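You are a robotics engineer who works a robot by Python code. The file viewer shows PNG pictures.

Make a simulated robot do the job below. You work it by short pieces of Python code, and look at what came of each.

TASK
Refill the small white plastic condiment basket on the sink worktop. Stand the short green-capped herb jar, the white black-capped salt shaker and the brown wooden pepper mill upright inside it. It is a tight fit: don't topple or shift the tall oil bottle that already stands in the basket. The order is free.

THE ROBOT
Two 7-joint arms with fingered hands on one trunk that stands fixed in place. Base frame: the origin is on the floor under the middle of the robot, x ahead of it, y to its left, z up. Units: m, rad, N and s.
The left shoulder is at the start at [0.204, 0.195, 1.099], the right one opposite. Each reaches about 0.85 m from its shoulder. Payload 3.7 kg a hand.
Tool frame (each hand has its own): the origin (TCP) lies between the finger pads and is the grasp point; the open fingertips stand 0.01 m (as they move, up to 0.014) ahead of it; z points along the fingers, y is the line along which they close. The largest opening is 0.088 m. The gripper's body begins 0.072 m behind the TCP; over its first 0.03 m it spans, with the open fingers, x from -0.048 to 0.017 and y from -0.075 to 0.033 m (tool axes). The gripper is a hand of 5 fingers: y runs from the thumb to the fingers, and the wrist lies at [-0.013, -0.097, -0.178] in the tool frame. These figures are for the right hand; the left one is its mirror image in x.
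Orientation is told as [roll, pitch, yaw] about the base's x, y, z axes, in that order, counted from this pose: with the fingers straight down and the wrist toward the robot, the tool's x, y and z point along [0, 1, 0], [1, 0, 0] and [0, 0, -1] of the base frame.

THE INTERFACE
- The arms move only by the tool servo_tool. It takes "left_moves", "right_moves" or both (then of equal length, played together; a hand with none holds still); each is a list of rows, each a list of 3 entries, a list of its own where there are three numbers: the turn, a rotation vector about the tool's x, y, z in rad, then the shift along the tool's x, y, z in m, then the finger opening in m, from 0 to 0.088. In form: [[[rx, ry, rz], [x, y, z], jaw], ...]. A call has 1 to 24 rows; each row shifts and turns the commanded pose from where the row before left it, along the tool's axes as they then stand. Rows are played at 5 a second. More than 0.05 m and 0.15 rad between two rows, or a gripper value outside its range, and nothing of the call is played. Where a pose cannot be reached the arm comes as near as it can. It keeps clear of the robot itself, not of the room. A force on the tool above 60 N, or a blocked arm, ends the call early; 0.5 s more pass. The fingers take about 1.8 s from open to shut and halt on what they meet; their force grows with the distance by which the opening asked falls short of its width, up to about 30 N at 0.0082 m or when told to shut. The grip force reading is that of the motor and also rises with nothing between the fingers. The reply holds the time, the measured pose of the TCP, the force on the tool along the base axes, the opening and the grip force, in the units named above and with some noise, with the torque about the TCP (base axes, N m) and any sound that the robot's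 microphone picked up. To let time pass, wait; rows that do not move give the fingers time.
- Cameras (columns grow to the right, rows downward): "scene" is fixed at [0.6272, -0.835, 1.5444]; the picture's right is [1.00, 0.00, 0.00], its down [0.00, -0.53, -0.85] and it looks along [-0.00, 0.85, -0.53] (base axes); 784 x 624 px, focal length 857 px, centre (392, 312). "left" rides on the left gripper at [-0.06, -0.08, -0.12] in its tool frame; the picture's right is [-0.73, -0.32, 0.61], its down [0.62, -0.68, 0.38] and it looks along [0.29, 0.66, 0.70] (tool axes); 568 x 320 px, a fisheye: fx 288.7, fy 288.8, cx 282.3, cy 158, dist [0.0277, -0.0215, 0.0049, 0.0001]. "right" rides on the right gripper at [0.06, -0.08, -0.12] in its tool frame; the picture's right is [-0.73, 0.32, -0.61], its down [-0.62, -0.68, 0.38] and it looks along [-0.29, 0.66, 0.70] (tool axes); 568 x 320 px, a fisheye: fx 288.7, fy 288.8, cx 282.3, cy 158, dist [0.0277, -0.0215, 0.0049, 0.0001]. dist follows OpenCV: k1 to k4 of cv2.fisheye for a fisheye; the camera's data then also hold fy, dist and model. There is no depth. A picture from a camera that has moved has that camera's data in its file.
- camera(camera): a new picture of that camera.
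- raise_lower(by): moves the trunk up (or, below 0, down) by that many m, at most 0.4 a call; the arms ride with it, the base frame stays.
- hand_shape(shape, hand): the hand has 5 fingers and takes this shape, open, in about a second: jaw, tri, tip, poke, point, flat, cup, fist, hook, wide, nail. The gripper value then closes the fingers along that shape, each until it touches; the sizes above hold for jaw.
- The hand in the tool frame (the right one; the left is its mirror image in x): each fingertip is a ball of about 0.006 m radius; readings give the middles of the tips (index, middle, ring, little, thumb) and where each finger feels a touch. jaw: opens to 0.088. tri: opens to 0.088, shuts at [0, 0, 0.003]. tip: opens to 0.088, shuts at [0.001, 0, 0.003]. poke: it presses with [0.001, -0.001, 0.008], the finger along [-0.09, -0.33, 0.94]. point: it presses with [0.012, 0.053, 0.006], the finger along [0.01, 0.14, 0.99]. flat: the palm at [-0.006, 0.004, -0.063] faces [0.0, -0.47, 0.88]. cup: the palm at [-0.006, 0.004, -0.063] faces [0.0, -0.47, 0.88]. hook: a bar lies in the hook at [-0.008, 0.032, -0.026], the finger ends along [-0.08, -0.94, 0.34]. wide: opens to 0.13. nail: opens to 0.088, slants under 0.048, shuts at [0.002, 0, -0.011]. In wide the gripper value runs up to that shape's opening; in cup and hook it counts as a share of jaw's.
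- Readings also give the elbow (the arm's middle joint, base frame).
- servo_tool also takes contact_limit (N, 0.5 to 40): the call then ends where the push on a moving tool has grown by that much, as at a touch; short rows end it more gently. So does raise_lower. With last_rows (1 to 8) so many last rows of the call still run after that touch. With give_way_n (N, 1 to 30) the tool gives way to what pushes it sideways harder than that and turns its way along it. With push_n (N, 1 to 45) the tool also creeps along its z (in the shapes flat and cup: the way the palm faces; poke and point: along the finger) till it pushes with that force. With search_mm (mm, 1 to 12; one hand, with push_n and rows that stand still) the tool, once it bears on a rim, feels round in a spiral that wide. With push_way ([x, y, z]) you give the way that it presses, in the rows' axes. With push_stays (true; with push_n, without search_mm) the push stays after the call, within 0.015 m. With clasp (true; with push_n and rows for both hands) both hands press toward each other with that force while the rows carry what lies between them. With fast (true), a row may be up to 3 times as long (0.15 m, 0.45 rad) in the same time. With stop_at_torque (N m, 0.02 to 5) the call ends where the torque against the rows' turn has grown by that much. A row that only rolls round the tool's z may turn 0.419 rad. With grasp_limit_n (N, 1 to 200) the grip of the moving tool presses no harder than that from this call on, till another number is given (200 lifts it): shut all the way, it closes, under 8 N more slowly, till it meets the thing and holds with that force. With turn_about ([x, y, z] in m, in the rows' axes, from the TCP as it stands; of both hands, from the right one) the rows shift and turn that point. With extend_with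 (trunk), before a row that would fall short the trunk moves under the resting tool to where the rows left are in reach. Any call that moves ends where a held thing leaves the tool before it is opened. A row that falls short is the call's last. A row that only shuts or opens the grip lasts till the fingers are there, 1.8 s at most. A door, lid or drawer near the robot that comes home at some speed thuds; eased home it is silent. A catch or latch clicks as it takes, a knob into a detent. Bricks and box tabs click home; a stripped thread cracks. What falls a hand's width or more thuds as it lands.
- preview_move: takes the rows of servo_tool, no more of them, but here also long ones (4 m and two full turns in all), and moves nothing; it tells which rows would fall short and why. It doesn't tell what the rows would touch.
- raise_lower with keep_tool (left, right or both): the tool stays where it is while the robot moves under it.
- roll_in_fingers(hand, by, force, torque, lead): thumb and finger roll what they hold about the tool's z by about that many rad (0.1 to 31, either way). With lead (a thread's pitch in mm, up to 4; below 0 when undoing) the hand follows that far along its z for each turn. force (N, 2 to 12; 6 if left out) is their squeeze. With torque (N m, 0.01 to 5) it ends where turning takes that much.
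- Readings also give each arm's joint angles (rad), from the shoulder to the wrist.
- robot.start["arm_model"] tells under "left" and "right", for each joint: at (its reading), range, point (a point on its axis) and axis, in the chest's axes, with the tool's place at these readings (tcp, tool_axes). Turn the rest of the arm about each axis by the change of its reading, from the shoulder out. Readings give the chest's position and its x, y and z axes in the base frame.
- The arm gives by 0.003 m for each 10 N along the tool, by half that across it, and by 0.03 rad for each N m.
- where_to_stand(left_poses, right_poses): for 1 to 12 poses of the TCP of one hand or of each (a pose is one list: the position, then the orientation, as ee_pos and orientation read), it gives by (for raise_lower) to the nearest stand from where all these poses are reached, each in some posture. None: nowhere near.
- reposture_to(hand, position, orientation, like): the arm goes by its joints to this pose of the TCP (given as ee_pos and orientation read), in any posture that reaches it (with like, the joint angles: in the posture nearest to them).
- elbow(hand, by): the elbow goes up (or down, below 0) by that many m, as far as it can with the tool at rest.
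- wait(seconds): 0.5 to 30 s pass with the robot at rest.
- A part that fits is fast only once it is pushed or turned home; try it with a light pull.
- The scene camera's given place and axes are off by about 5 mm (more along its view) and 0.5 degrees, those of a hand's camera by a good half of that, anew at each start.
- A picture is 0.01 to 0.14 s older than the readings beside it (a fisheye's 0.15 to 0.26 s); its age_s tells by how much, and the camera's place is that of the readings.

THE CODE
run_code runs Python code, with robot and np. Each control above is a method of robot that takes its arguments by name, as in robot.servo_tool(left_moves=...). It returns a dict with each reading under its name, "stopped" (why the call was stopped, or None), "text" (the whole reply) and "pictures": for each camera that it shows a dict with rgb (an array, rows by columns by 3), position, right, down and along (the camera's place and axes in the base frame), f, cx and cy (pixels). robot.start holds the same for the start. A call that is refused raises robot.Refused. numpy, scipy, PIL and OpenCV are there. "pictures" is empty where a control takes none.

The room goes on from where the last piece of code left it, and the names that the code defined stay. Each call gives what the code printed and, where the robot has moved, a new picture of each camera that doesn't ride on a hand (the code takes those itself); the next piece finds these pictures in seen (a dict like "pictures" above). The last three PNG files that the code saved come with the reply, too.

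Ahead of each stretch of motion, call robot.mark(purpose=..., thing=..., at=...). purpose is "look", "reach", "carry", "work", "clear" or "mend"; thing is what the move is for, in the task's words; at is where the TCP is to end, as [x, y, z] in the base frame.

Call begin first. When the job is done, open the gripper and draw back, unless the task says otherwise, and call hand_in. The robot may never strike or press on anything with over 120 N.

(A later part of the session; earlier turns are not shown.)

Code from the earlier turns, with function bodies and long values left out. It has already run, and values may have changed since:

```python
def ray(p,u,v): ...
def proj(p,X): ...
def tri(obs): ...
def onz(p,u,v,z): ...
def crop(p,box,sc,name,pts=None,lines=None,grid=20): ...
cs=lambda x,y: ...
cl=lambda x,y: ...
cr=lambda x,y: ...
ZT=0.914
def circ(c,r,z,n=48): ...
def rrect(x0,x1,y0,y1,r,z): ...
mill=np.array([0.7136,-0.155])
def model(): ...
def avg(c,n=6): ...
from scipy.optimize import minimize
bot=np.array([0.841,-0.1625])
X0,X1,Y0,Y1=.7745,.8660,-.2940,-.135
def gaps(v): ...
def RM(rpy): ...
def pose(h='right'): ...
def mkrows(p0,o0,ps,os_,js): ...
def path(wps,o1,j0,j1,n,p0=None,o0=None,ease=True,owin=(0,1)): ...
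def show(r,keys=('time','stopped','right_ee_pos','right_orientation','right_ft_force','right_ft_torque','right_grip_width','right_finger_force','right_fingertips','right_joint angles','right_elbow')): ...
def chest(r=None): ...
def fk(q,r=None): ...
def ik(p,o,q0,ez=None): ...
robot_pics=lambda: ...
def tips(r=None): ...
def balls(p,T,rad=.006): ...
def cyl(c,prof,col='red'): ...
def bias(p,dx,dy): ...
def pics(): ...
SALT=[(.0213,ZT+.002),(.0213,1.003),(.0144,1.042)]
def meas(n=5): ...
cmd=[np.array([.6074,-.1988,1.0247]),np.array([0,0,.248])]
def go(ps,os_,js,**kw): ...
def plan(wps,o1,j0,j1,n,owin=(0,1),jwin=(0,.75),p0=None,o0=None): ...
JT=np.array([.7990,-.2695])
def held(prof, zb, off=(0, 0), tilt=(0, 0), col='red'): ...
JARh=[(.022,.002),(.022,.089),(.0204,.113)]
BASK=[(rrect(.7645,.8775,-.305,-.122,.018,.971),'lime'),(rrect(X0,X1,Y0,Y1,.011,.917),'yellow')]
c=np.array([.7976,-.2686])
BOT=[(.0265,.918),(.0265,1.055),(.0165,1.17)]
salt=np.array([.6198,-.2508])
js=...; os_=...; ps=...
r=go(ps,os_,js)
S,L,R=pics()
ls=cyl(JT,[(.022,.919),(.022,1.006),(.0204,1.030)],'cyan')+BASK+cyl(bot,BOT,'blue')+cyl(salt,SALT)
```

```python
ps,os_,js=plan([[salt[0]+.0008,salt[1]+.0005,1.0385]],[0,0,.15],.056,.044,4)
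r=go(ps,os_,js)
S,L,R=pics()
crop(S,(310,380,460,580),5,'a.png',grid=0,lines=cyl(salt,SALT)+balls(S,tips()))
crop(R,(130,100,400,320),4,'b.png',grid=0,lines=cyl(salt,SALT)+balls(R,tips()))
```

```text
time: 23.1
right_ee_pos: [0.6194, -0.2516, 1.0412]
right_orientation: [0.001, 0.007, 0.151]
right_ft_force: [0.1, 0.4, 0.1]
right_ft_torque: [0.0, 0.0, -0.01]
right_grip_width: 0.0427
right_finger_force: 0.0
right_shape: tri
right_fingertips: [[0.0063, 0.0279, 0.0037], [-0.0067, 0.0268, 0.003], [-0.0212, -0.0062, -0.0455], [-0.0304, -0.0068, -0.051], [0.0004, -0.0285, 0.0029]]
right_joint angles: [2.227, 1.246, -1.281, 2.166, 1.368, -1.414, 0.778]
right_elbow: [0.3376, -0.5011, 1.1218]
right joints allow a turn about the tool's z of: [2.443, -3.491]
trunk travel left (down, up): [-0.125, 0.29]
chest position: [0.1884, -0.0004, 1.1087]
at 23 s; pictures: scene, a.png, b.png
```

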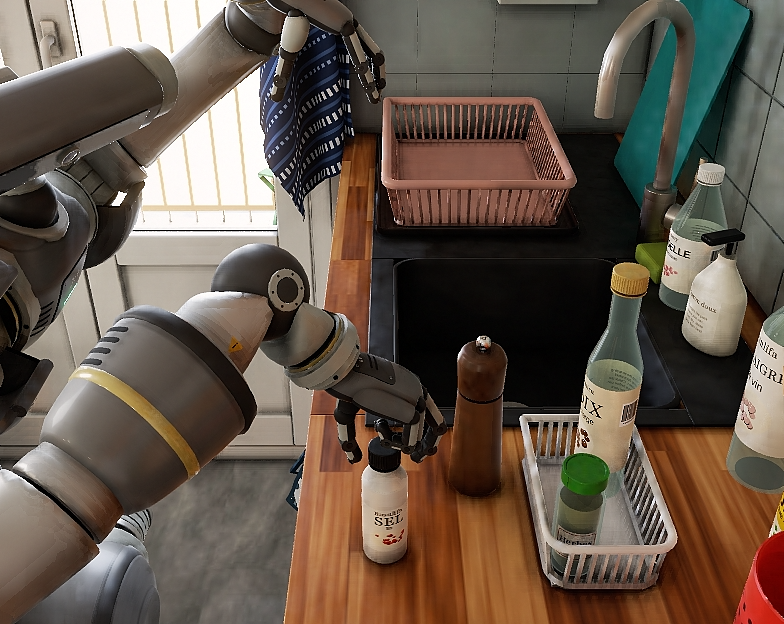

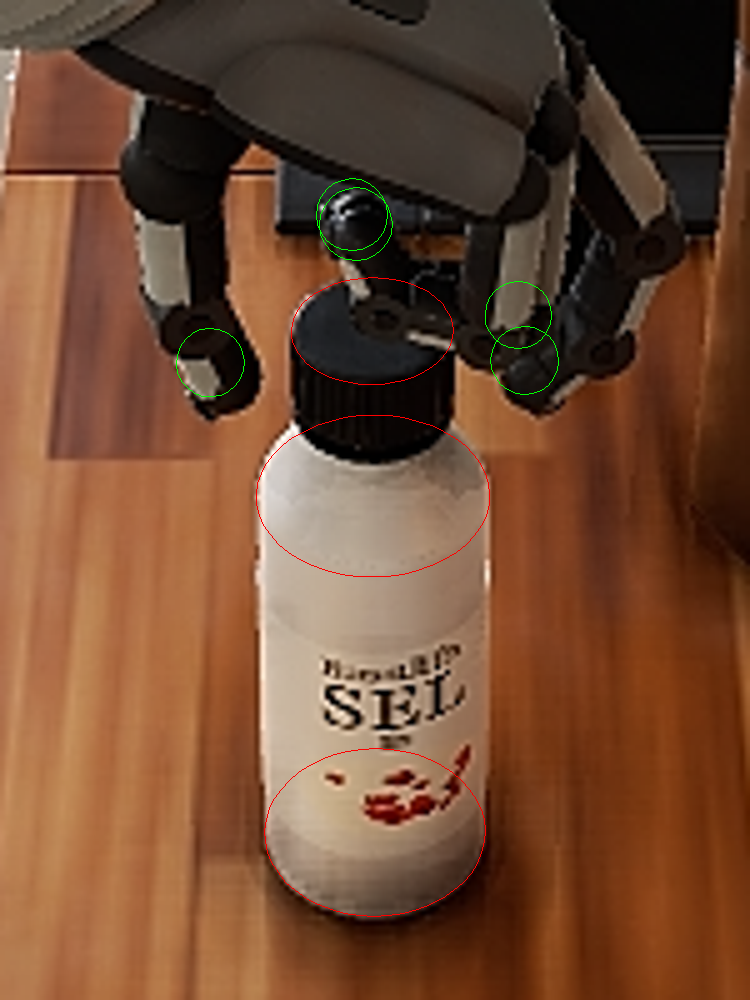

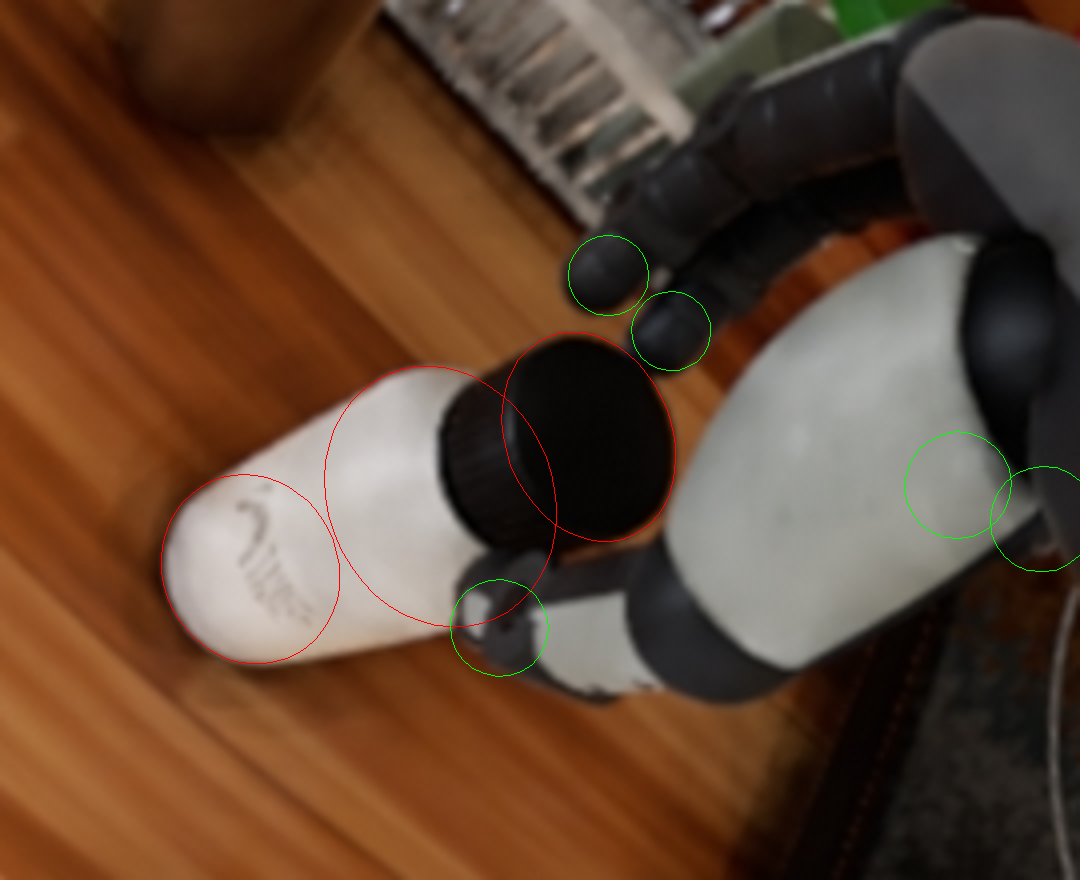

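```python
g=np.array([salt[0]+.0008,salt[1]+.0008,1.0378])
r=go([g],[cmd[1]],[0.0],grasp_limit_n=14)
S,L,R=pics()
JP=onz(S,585.3,468.4,1.0305)[:2];print('jar',JP)
def gaps2(v):
    s_,m=v[:2],v[2:4]
    return np.array([(X1-s_[0]-.0213)*1.3,s_[1]-.0213-Y0,np.linalg.norm(s_-JP)-.0433,np.linalg.norm(s_-m)-.0493,np.linalg.norm(m-JP)-.05,(m[0]-.028-X0)*1.3,(np.linalg.norm(m-bot)-.0545)/1.5])
o=minimize(lambda v:-v[4],[.841,-.25,.806,-.21,0],constraints=dict(type='ineq',fun=lambda v:gaps2(v)-v[4]),method='SLSQP');print(o.x,gaps2(o.x))
crop(S,(310,380,660,600),4,'a.png',grid=0,lines=cyl(salt,SALT)+balls(S,tips())+cyl(JP,[(.022,.919),(.022,1.006),(.0204,1.0305)],'cyan'))
```

```text
time: 25.0
right_ee_pos: [0.6185, -0.2512, 1.0395]
right_orientation: [0.0, 0.005, 0.149]
right_ft_force: [-1.0, 0.6, -0.4]
right_ft_torque: [0.06, -0.02, 0.0]
right_grip_width: 0.0201
right_finger_force: 14.0
right_shape: tri
right_fingertips: [[0.0071, 0.0164, 0.0026], [-0.0071, 0.016, 0.0032], [-0.0207, -0.0067, -0.0501], [-0.0302, -0.0062, -0.0554], [-0.0001, -0.0183, 0.0022]]
right_touch: [[0.0056, 0.0119, 0.0035], [-0.0075, 0.0123, 0.0025], -, -, [-0.0001, -0.0148, 0.0022]]
right_joint angles: [2.225, 1.243, -1.281, 2.168, 1.367, -1.414, 0.782]
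right_elbow: [0.3364, -0.5002, 1.1196]
right joints allow a turn about the tool's z of: [2.443, -3.491]
trunk travel left (down, up): [-0.125, 0.29]
chest position: [0.1884, -0.0004, 1.1087]
jar [ 0.7968 -0.2675]
[ 0.8415 -0.2516  0.8057 -0.2119  0.0042] [0.0042 0.0211 0.0042 0.0042 0.0063 0.0042 0.0042]
at 25 s; pictures: scene, a.png
```

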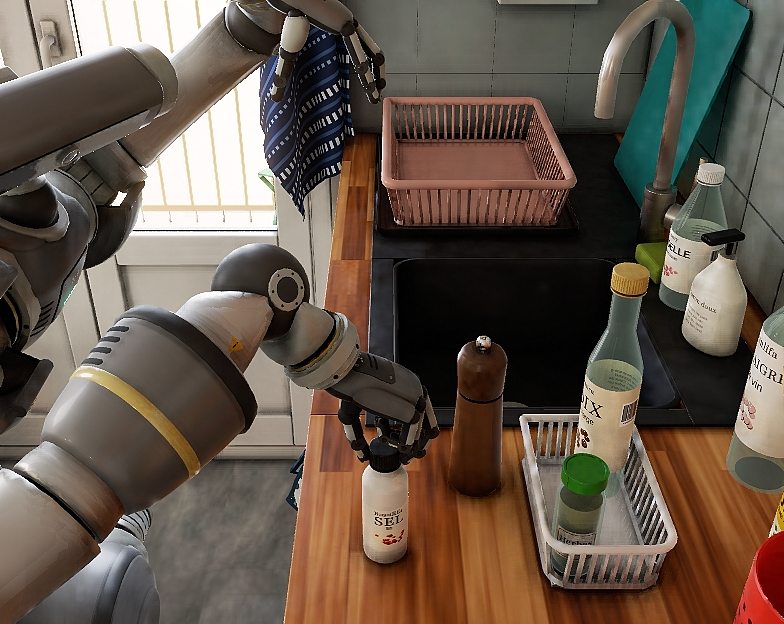

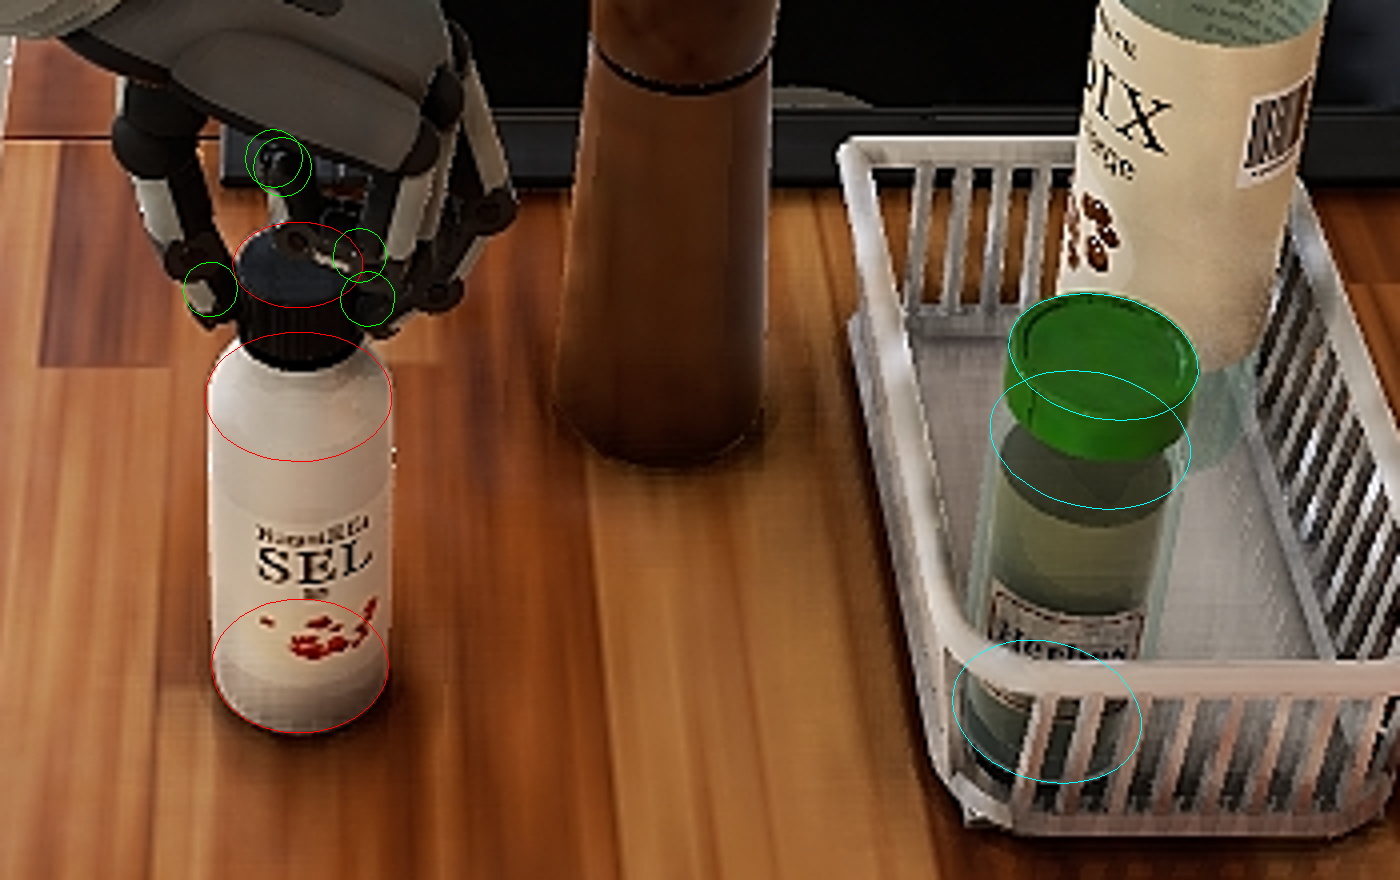

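```python
ST=np.array([.8423,-.2550])
robot.mark(purpose='carry',thing='white black-capped salt shaker',at=[ST[0],ST[1],1.042])
ps,os_,js=plan([[.623,-.250,1.07],[.66,-.252,1.14],[.735,-.254,1.18],[.81,-.255,1.182],[ST[0]+.0005,ST[1],1.168]],[0,0,-.2],0,0,15,owin=(.1,.9))
print(robot.preview_move(right_moves=mkrows(cmd[0],cmd[1],ps,os_,js))['text'])
r=go(ps,os_,js)
S,L,R=pics()
SALTh=[(.0213,.002),(.0213,.089),(.0144,.128)]
JARP=[(.022,.919),(.022,1.006),(.0204,1.0305)]
ls=held(SALTh,.125,(0,-.001))+BASK+[(circ(ST,.0213,.917),'cyan')]+cyl(JP,JARP,'cyan')
crop(S,(520,270,740,610),4,'a.png',grid=0,lines=ls)
crop(L,(350,0,500,130),8,'b.png',grid=0,lines=ls)
crop(R,(100,60,400,320),4,'c.png',grid=0,lines=ls)
```

```text
every row is in reach
right fingertips at the last pose, as now bent (base frame): [[0.859, -0.251, 1.165], [0.856, -0.266, 1.165], [0.832, -0.274, 1.218], [0.829, -0.283, 1.223], [0.825, -0.251, 1.166]]
time: 28.7
right_ee_pos: [0.8411, -0.2547, 1.1682]
right_orientation: [0.003, 0.001, -0.205]
right_ft_force: [0.6, -0.2, -0.9]
right_ft_torque: [0.0, 0.01, -0.02]
right_grip_width: 0.0198
right_finger_force: 14.4
right_shape: tri
right_fingertips: [[0.0075, 0.0145, 0.0028], [-0.0078, 0.0161, 0.0031], [-0.0223, -0.0042, -0.055], [-0.031, -0.0052, -0.0585], [-0.0002, -0.0192, 0.0017]]
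right_touch: [[0.0051, 0.0123, 0.004], [-0.0057, 0.0137, 0.0036], -, -, [-0.0025, -0.0154, 0.0014]]
right_joint angles: [2.45, 0.536, -1.346, 0.953, 1.208, -1.52, 0.574]
right_elbow: [0.486, -0.3394, 1.2019]
right joints allow a turn about the tool's z of: [0.873, -0.873]
trunk travel left (down, up): [-0.125, 0.29]
chest position: [0.1863, 0.0, 1.1091]
at 29 s; pictures: scene, a.png, b.png, c.png
```

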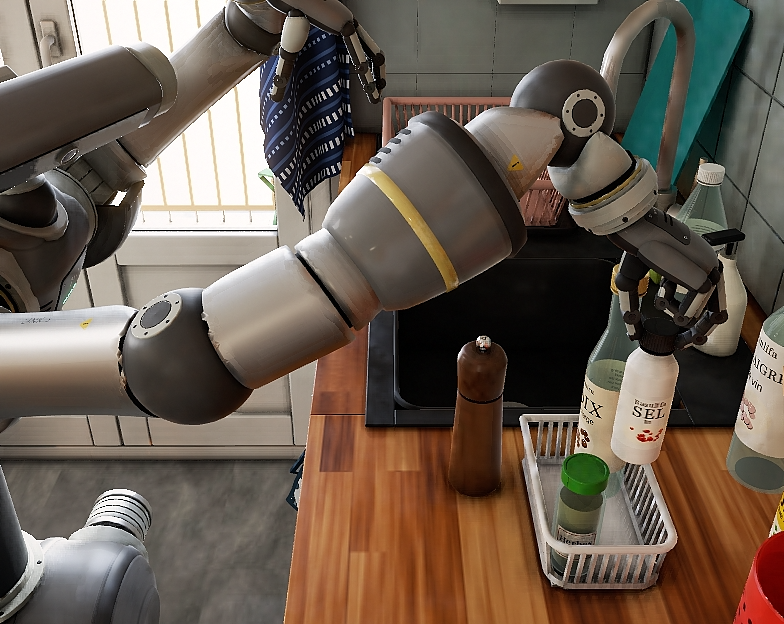

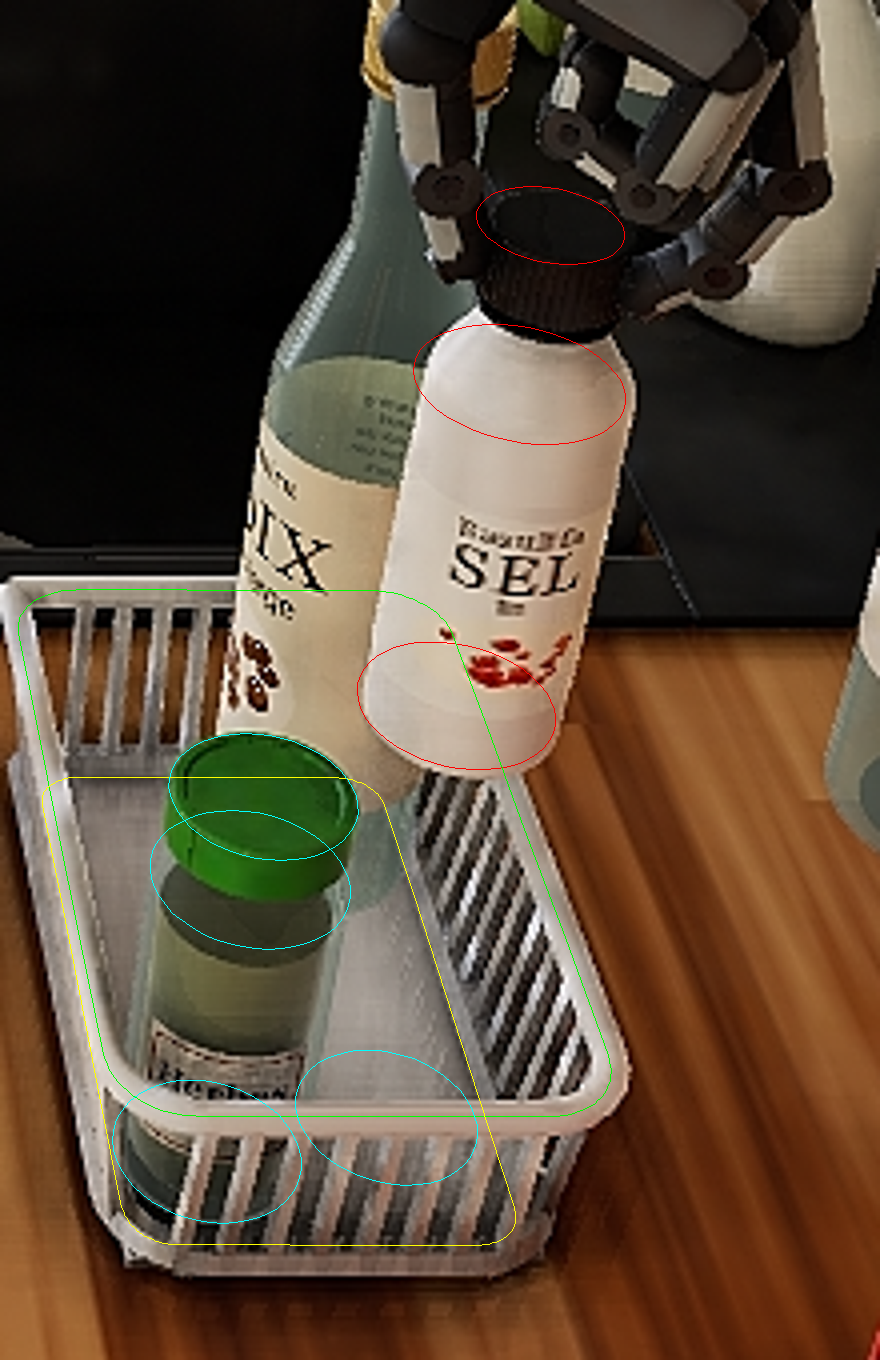

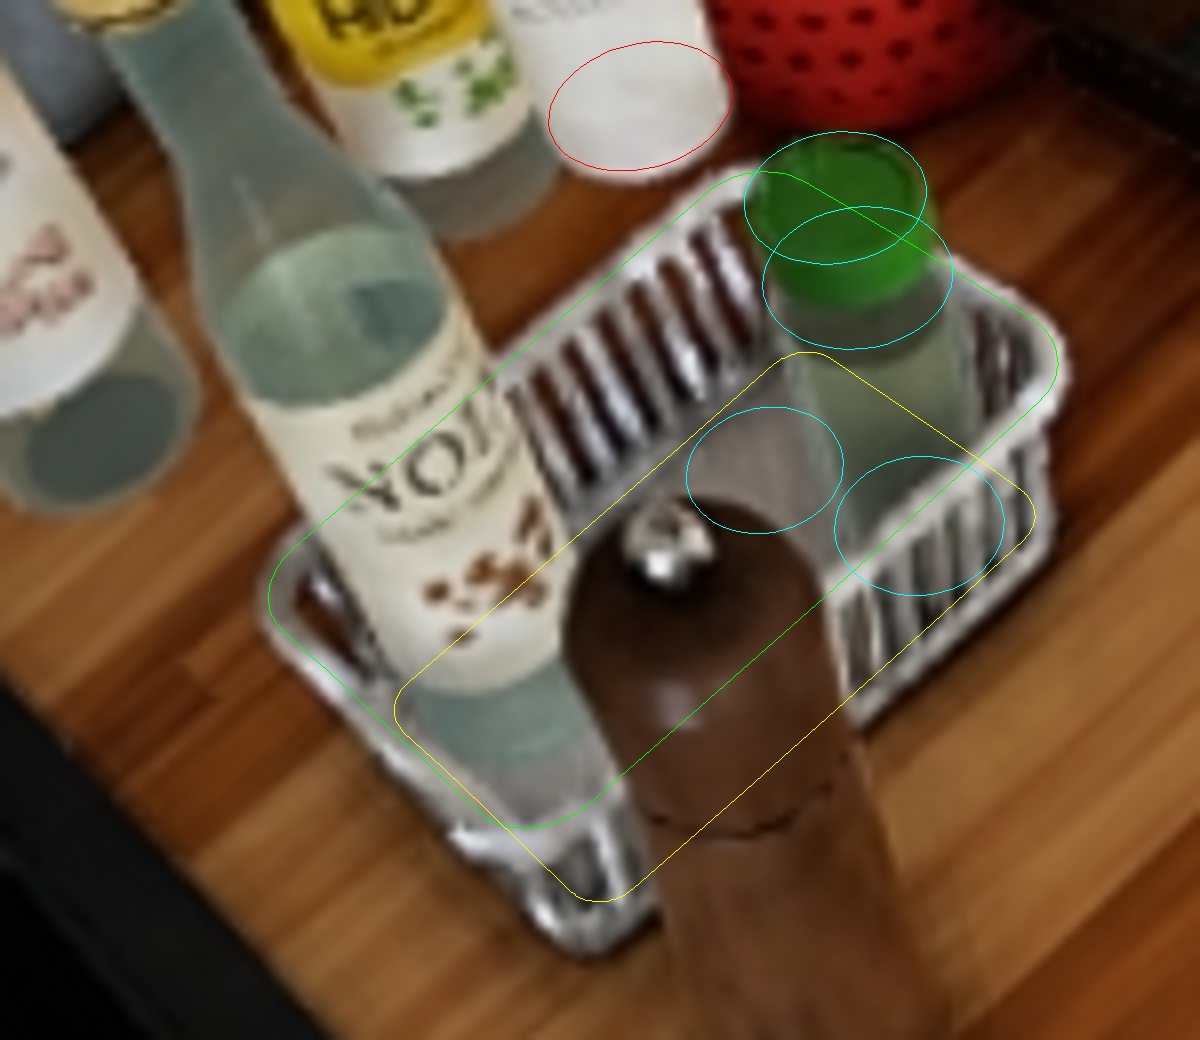

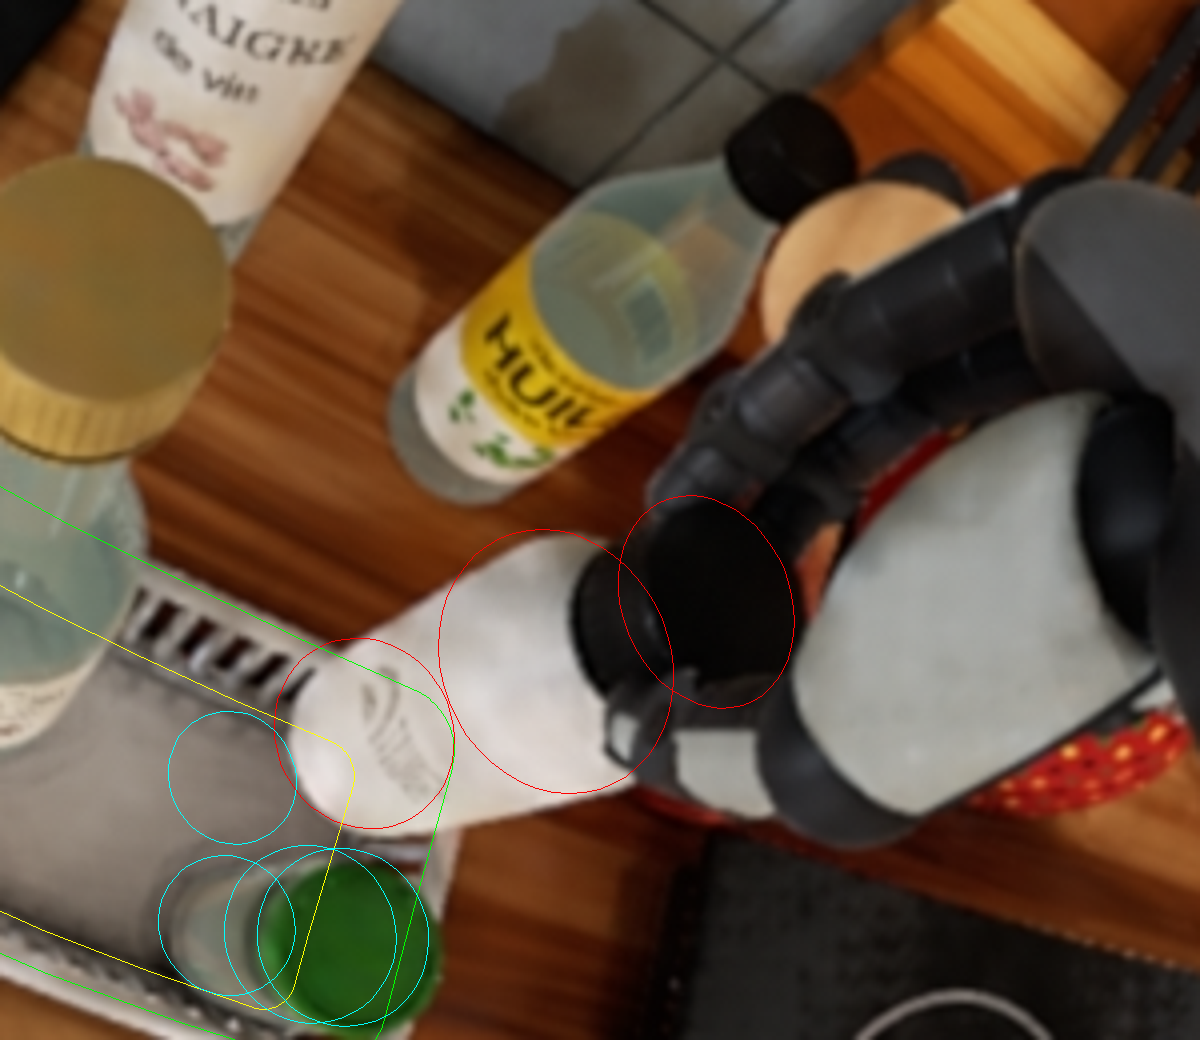

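```python
c=cmd[0][:2]+[.0008,.0010];print(c)
ps,os_,js=plan([[c[0],c[1],1.14],[c[0]-.0004,c[1],1.055]],[0,0,-.2],0,0,10)
r=go(ps,os_,js)
c=cmd[0][:2].copy()
if r['stopped'] is None:
    r=go([[c[0],c[1],z] for z in (1.050,1.046,1.043,1.041,1.039,1.037,1.035)],[[0,0,-.2]]*7,[0]*7,contact_limit=2.5)
S,L,R=pics()
SALTP=[(.0213,.9195),(.0213,1.0065),(.0144,1.0455)]
ls=BASK+cyl(ST,SALTP)+cyl(JP,JARP,'cyan')+cyl(bot,BOT,'blue')
crop(S,(500,380,720,610),5,'a.png',grid=0,lines=ls)
crop(L,(350,0,500,130),8,'b.png',grid=0,lines=ls)
crop(R,(60,40,400,320),3.5,'c.png',grid=0,lines=ls)
```

```text
[ 0.8436 -0.254 ]
time: 31.0
right_ee_pos: [0.8434, -0.2539, 1.0539]
right_orientation: [0.003, 0.001, -0.205]
right_ft_force: [-0.6, 0.6, -2.7]
right_ft_torque: [0.01, -0.02, 0.01]
right_grip_width: 0.0191
right_finger_force: 13.7
right_shape: tri
right_fingertips: [[0.0075, 0.0145, 0.0028], [-0.0072, 0.015, 0.0029], [-0.0223, -0.0042, -0.055], [-0.031, -0.0052, -0.0585], [0.0014, -0.0191, 0.0025]]
right_touch: [[0.006, 0.0119, 0.0032], [-0.0063, 0.0125, 0.0032], -, -, [0.0009, -0.0148, 0.0031]]
right_joint angles: [2.264, 0.667, -1.382, 1.22, 1.143, -1.389, 0.744]
right_elbow: [0.4818, -0.3779, 1.1434]
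right joints allow a turn about the tool's z of: [1.222, -1.222]
trunk travel left (down, up): [-0.125, 0.29]
chest position: [0.1878, -0.0, 1.1076]
time: 32.6
right_ee_pos: [0.8418, -0.2536, 1.0444]
right_orientation: [0.003, 0.001, -0.205]
right_ft_force: [-1.0, 0.8, -1.2]
right_ft_torque: [-0.02, -0.01, -0.02]
right_grip_width: 0.0203
right_finger_force: 13.7
right_shape: tri
right_fingertips: [[0.0075, 0.0145, 0.0028], [-0.008, 0.0143, 0.0029], [-0.0223, -0.0042, -0.055], [-0.031, -0.0052, -0.0585], [-0.0004, -0.0182, 0.0031]]
right_touch: [[0.0052, 0.0115, 0.0034], [-0.0069, 0.0121, 0.003], -, -, [-0.0001, -0.0152, 0.0024]]
right_joint angles: [2.241, 0.672, -1.381, 1.23, 1.131, -1.375, 0.752]
right_elbow: [0.4825, -0.3792, 1.1378]
right joints allow a turn about the tool's z of: [1.396, -1.222]
trunk travel left (down, up): [-0.125, 0.291]
chest position: [0.1876, 0.0001, 1.1077]
stopped in row 5 (right hand): the force on the tool changed by as much as was asked; the commanded pose now lies on the row's line, as far along as the tool got
at 33 s; pictures: scene, a.png, b.png, c.png
```

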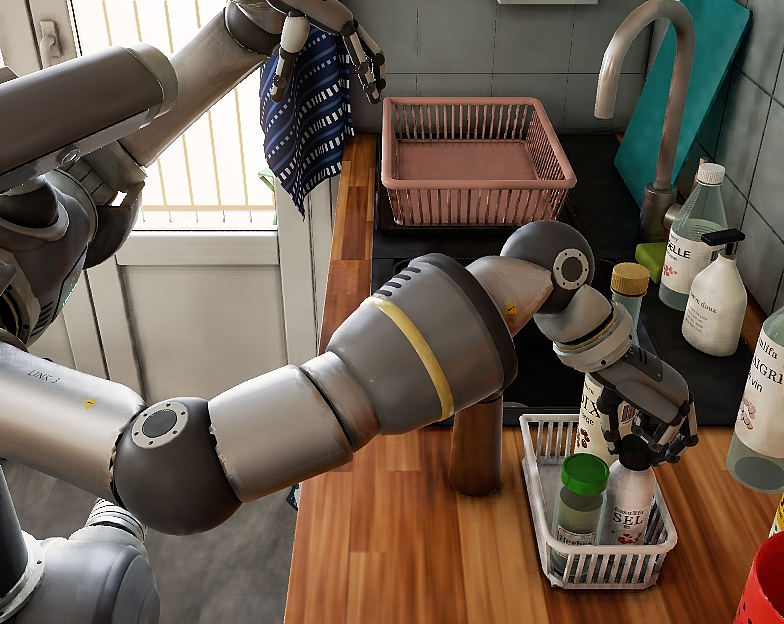

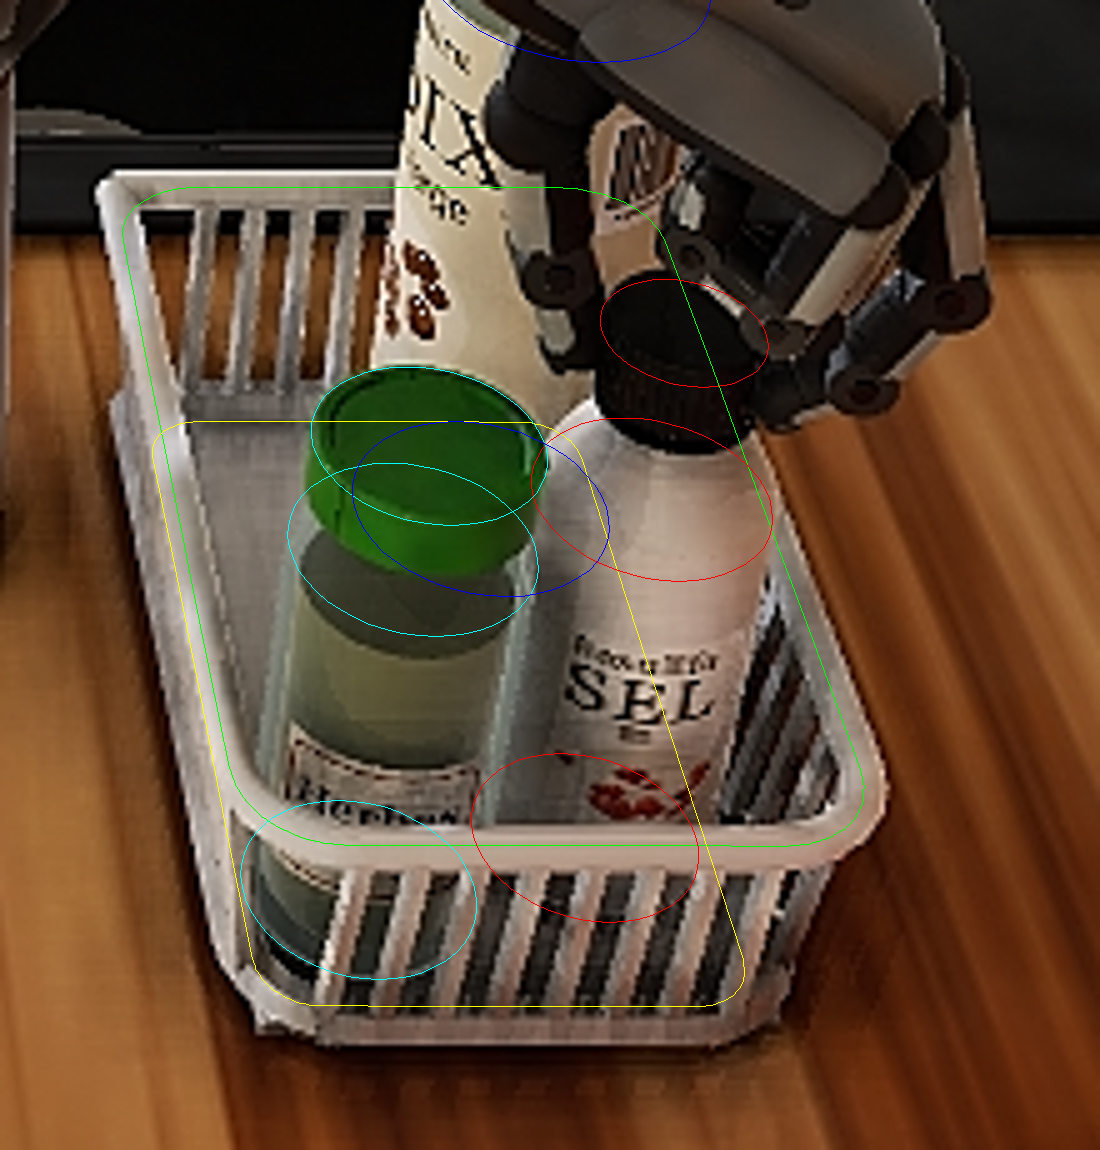

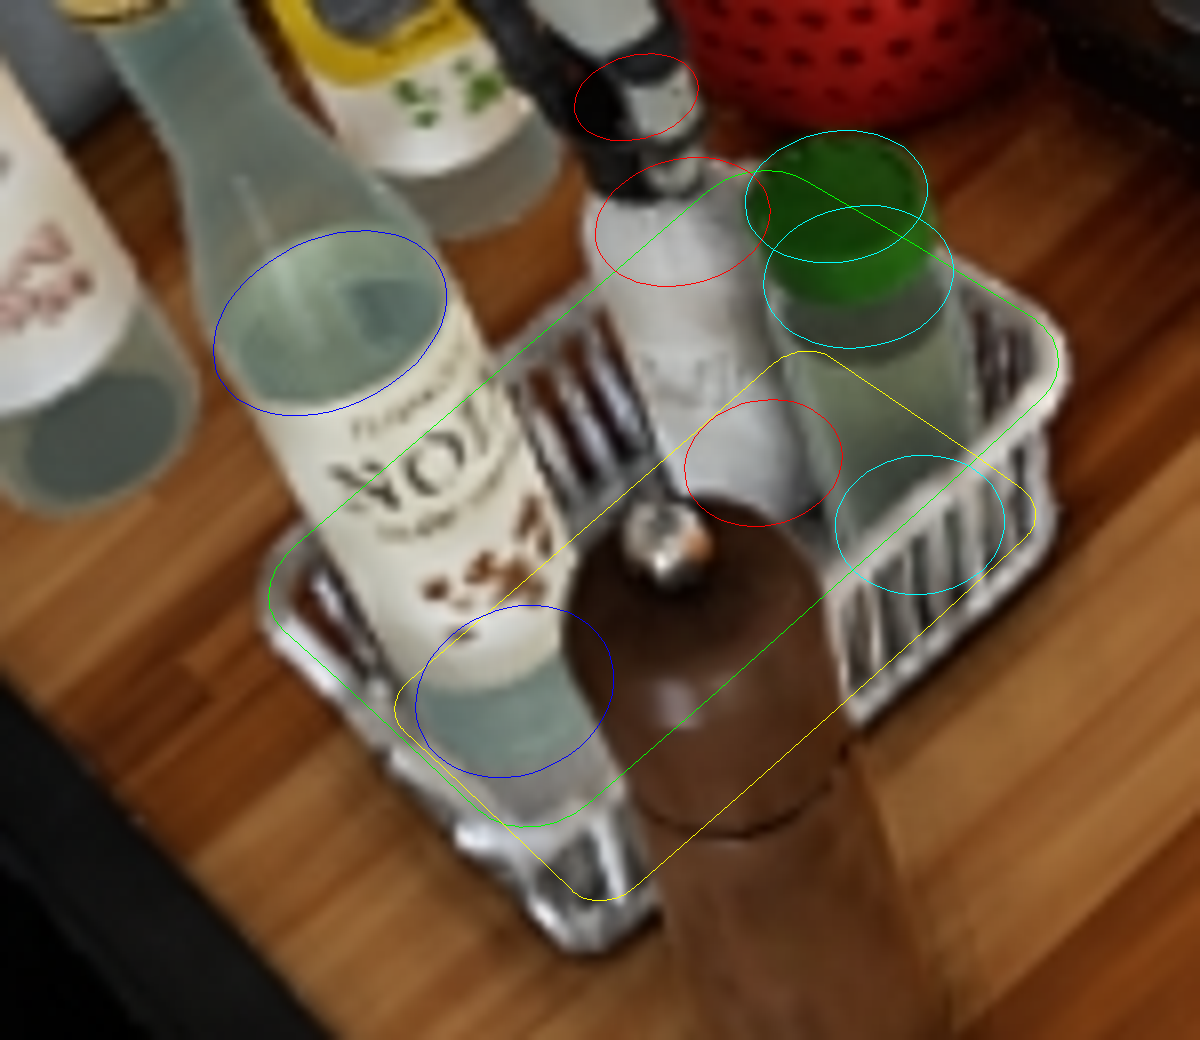

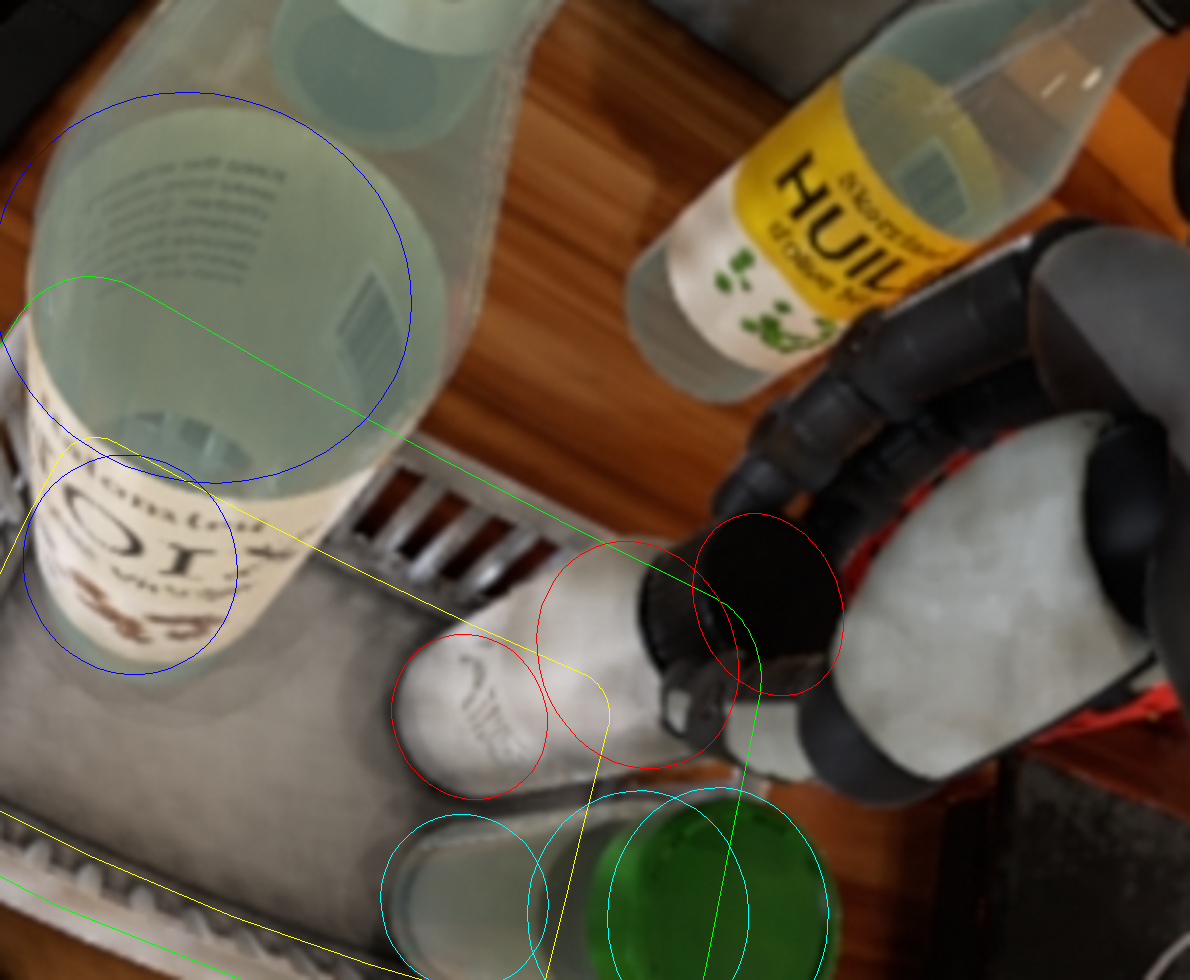

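```python
cmd[0]=np.array([c[0],c[1],1.0435]);cmd[1]=np.array([0,0,-.2])
robot.mark(purpose='clear',thing='white black-capped salt shaker',at=[c[0],c[1],1.075])
r=go([[c[0],c[1],1.0422]]*2,[[0,0,-.2]]*2,[.029,.040])
robot.mark(purpose='reach',thing='brown wooden pepper mill',at=[mill[0],mill[1],1.063])
ps,os_,js=plan([[c[0],c[1],1.075],[.812,-.251,1.113],[.748,-.222,1.135],[.718,-.172,1.130],[mill[0],mill[1],1.112]],[0,0,-.05],.040,.068,12,owin=(.3,.9),jwin=(.3,.8))
r=go(ps,os_,js)
S,L,R=pics()
MILL=[(.028,ZT+.001),(.022,1.033),(.0237,1.068),(.007,1.0885)]
ls=BASK+cyl(ST,SALTP)+cyl(JP,JARP,'cyan')+cyl(bot,BOT,'blue')+cyl(mill,MILL)
crop(S,(420,250,700,610),3.6,'a.png',grid=0,lines=ls)
crop(L,(350,0,530,160),7,'b.png',grid=0,lines=ls)
crop(R,(60,0,500,320),3,'c.png',grid=0,lines=ls)
```

```text
time: 34.4
right_ee_pos: [0.8416, -0.2535, 1.0421]
right_orientation: [0.003, 0.001, -0.205]
right_ft_force: [-0.9, -0.8, 0.5]
right_ft_torque: [0.01, 0.0, 0.0]
right_grip_width: 0.0399
right_finger_force: 0.0
right_shape: tri
right_fingertips: [[0.0066, 0.0262, 0.0031], [-0.0081, 0.026, 0.0031], [-0.0219, -0.0063, -0.048], [-0.0304, -0.0058, -0.0534], [-0.0003, -0.0273, 0.0028]]
right_joint angles: [2.238, 0.675, -1.381, 1.237, 1.127, -1.374, 0.757]
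right_elbow: [0.4805, -0.3778, 1.1365]
right joints allow a turn about the tool's z of: [1.396, -1.222]
trunk travel left (down, up): [-0.125, 0.291]
chest position: [0.1875, 0.0001, 1.1077]
time: 37.3
right_ee_pos: [0.715, -0.1546, 1.1126]
right_orientation: [0.004, 0.004, -0.055]
right_ft_force: [0.0, -0.7, 0.3]
right_ft_torque: [0.01, 0.0, 0.03]
right_grip_width: 0.0693
right_finger_force: 0.0
right_shape: tri
right_fingertips: [[0.0069, 0.0403, 0.004], [-0.0071, 0.0404, 0.0034], [-0.0211, -0.0061, -0.0475], [-0.0313, -0.0062, -0.0522], [-0.0004, -0.041, 0.003]]
right_joint angles: [2.361, 0.742, -1.302, 1.745, 1.262, -1.634, 1.002]
right_elbow: [0.4576, -0.3984, 1.169]
right joints allow a turn about the tool's z of: [2.094, -2.269]
trunk travel left (down, up): [-0.125, 0.291]
chest position: [0.1875, 0.0002, 1.1077]
at 37 s; pictures: scene, a.png, b.png, c.png
```

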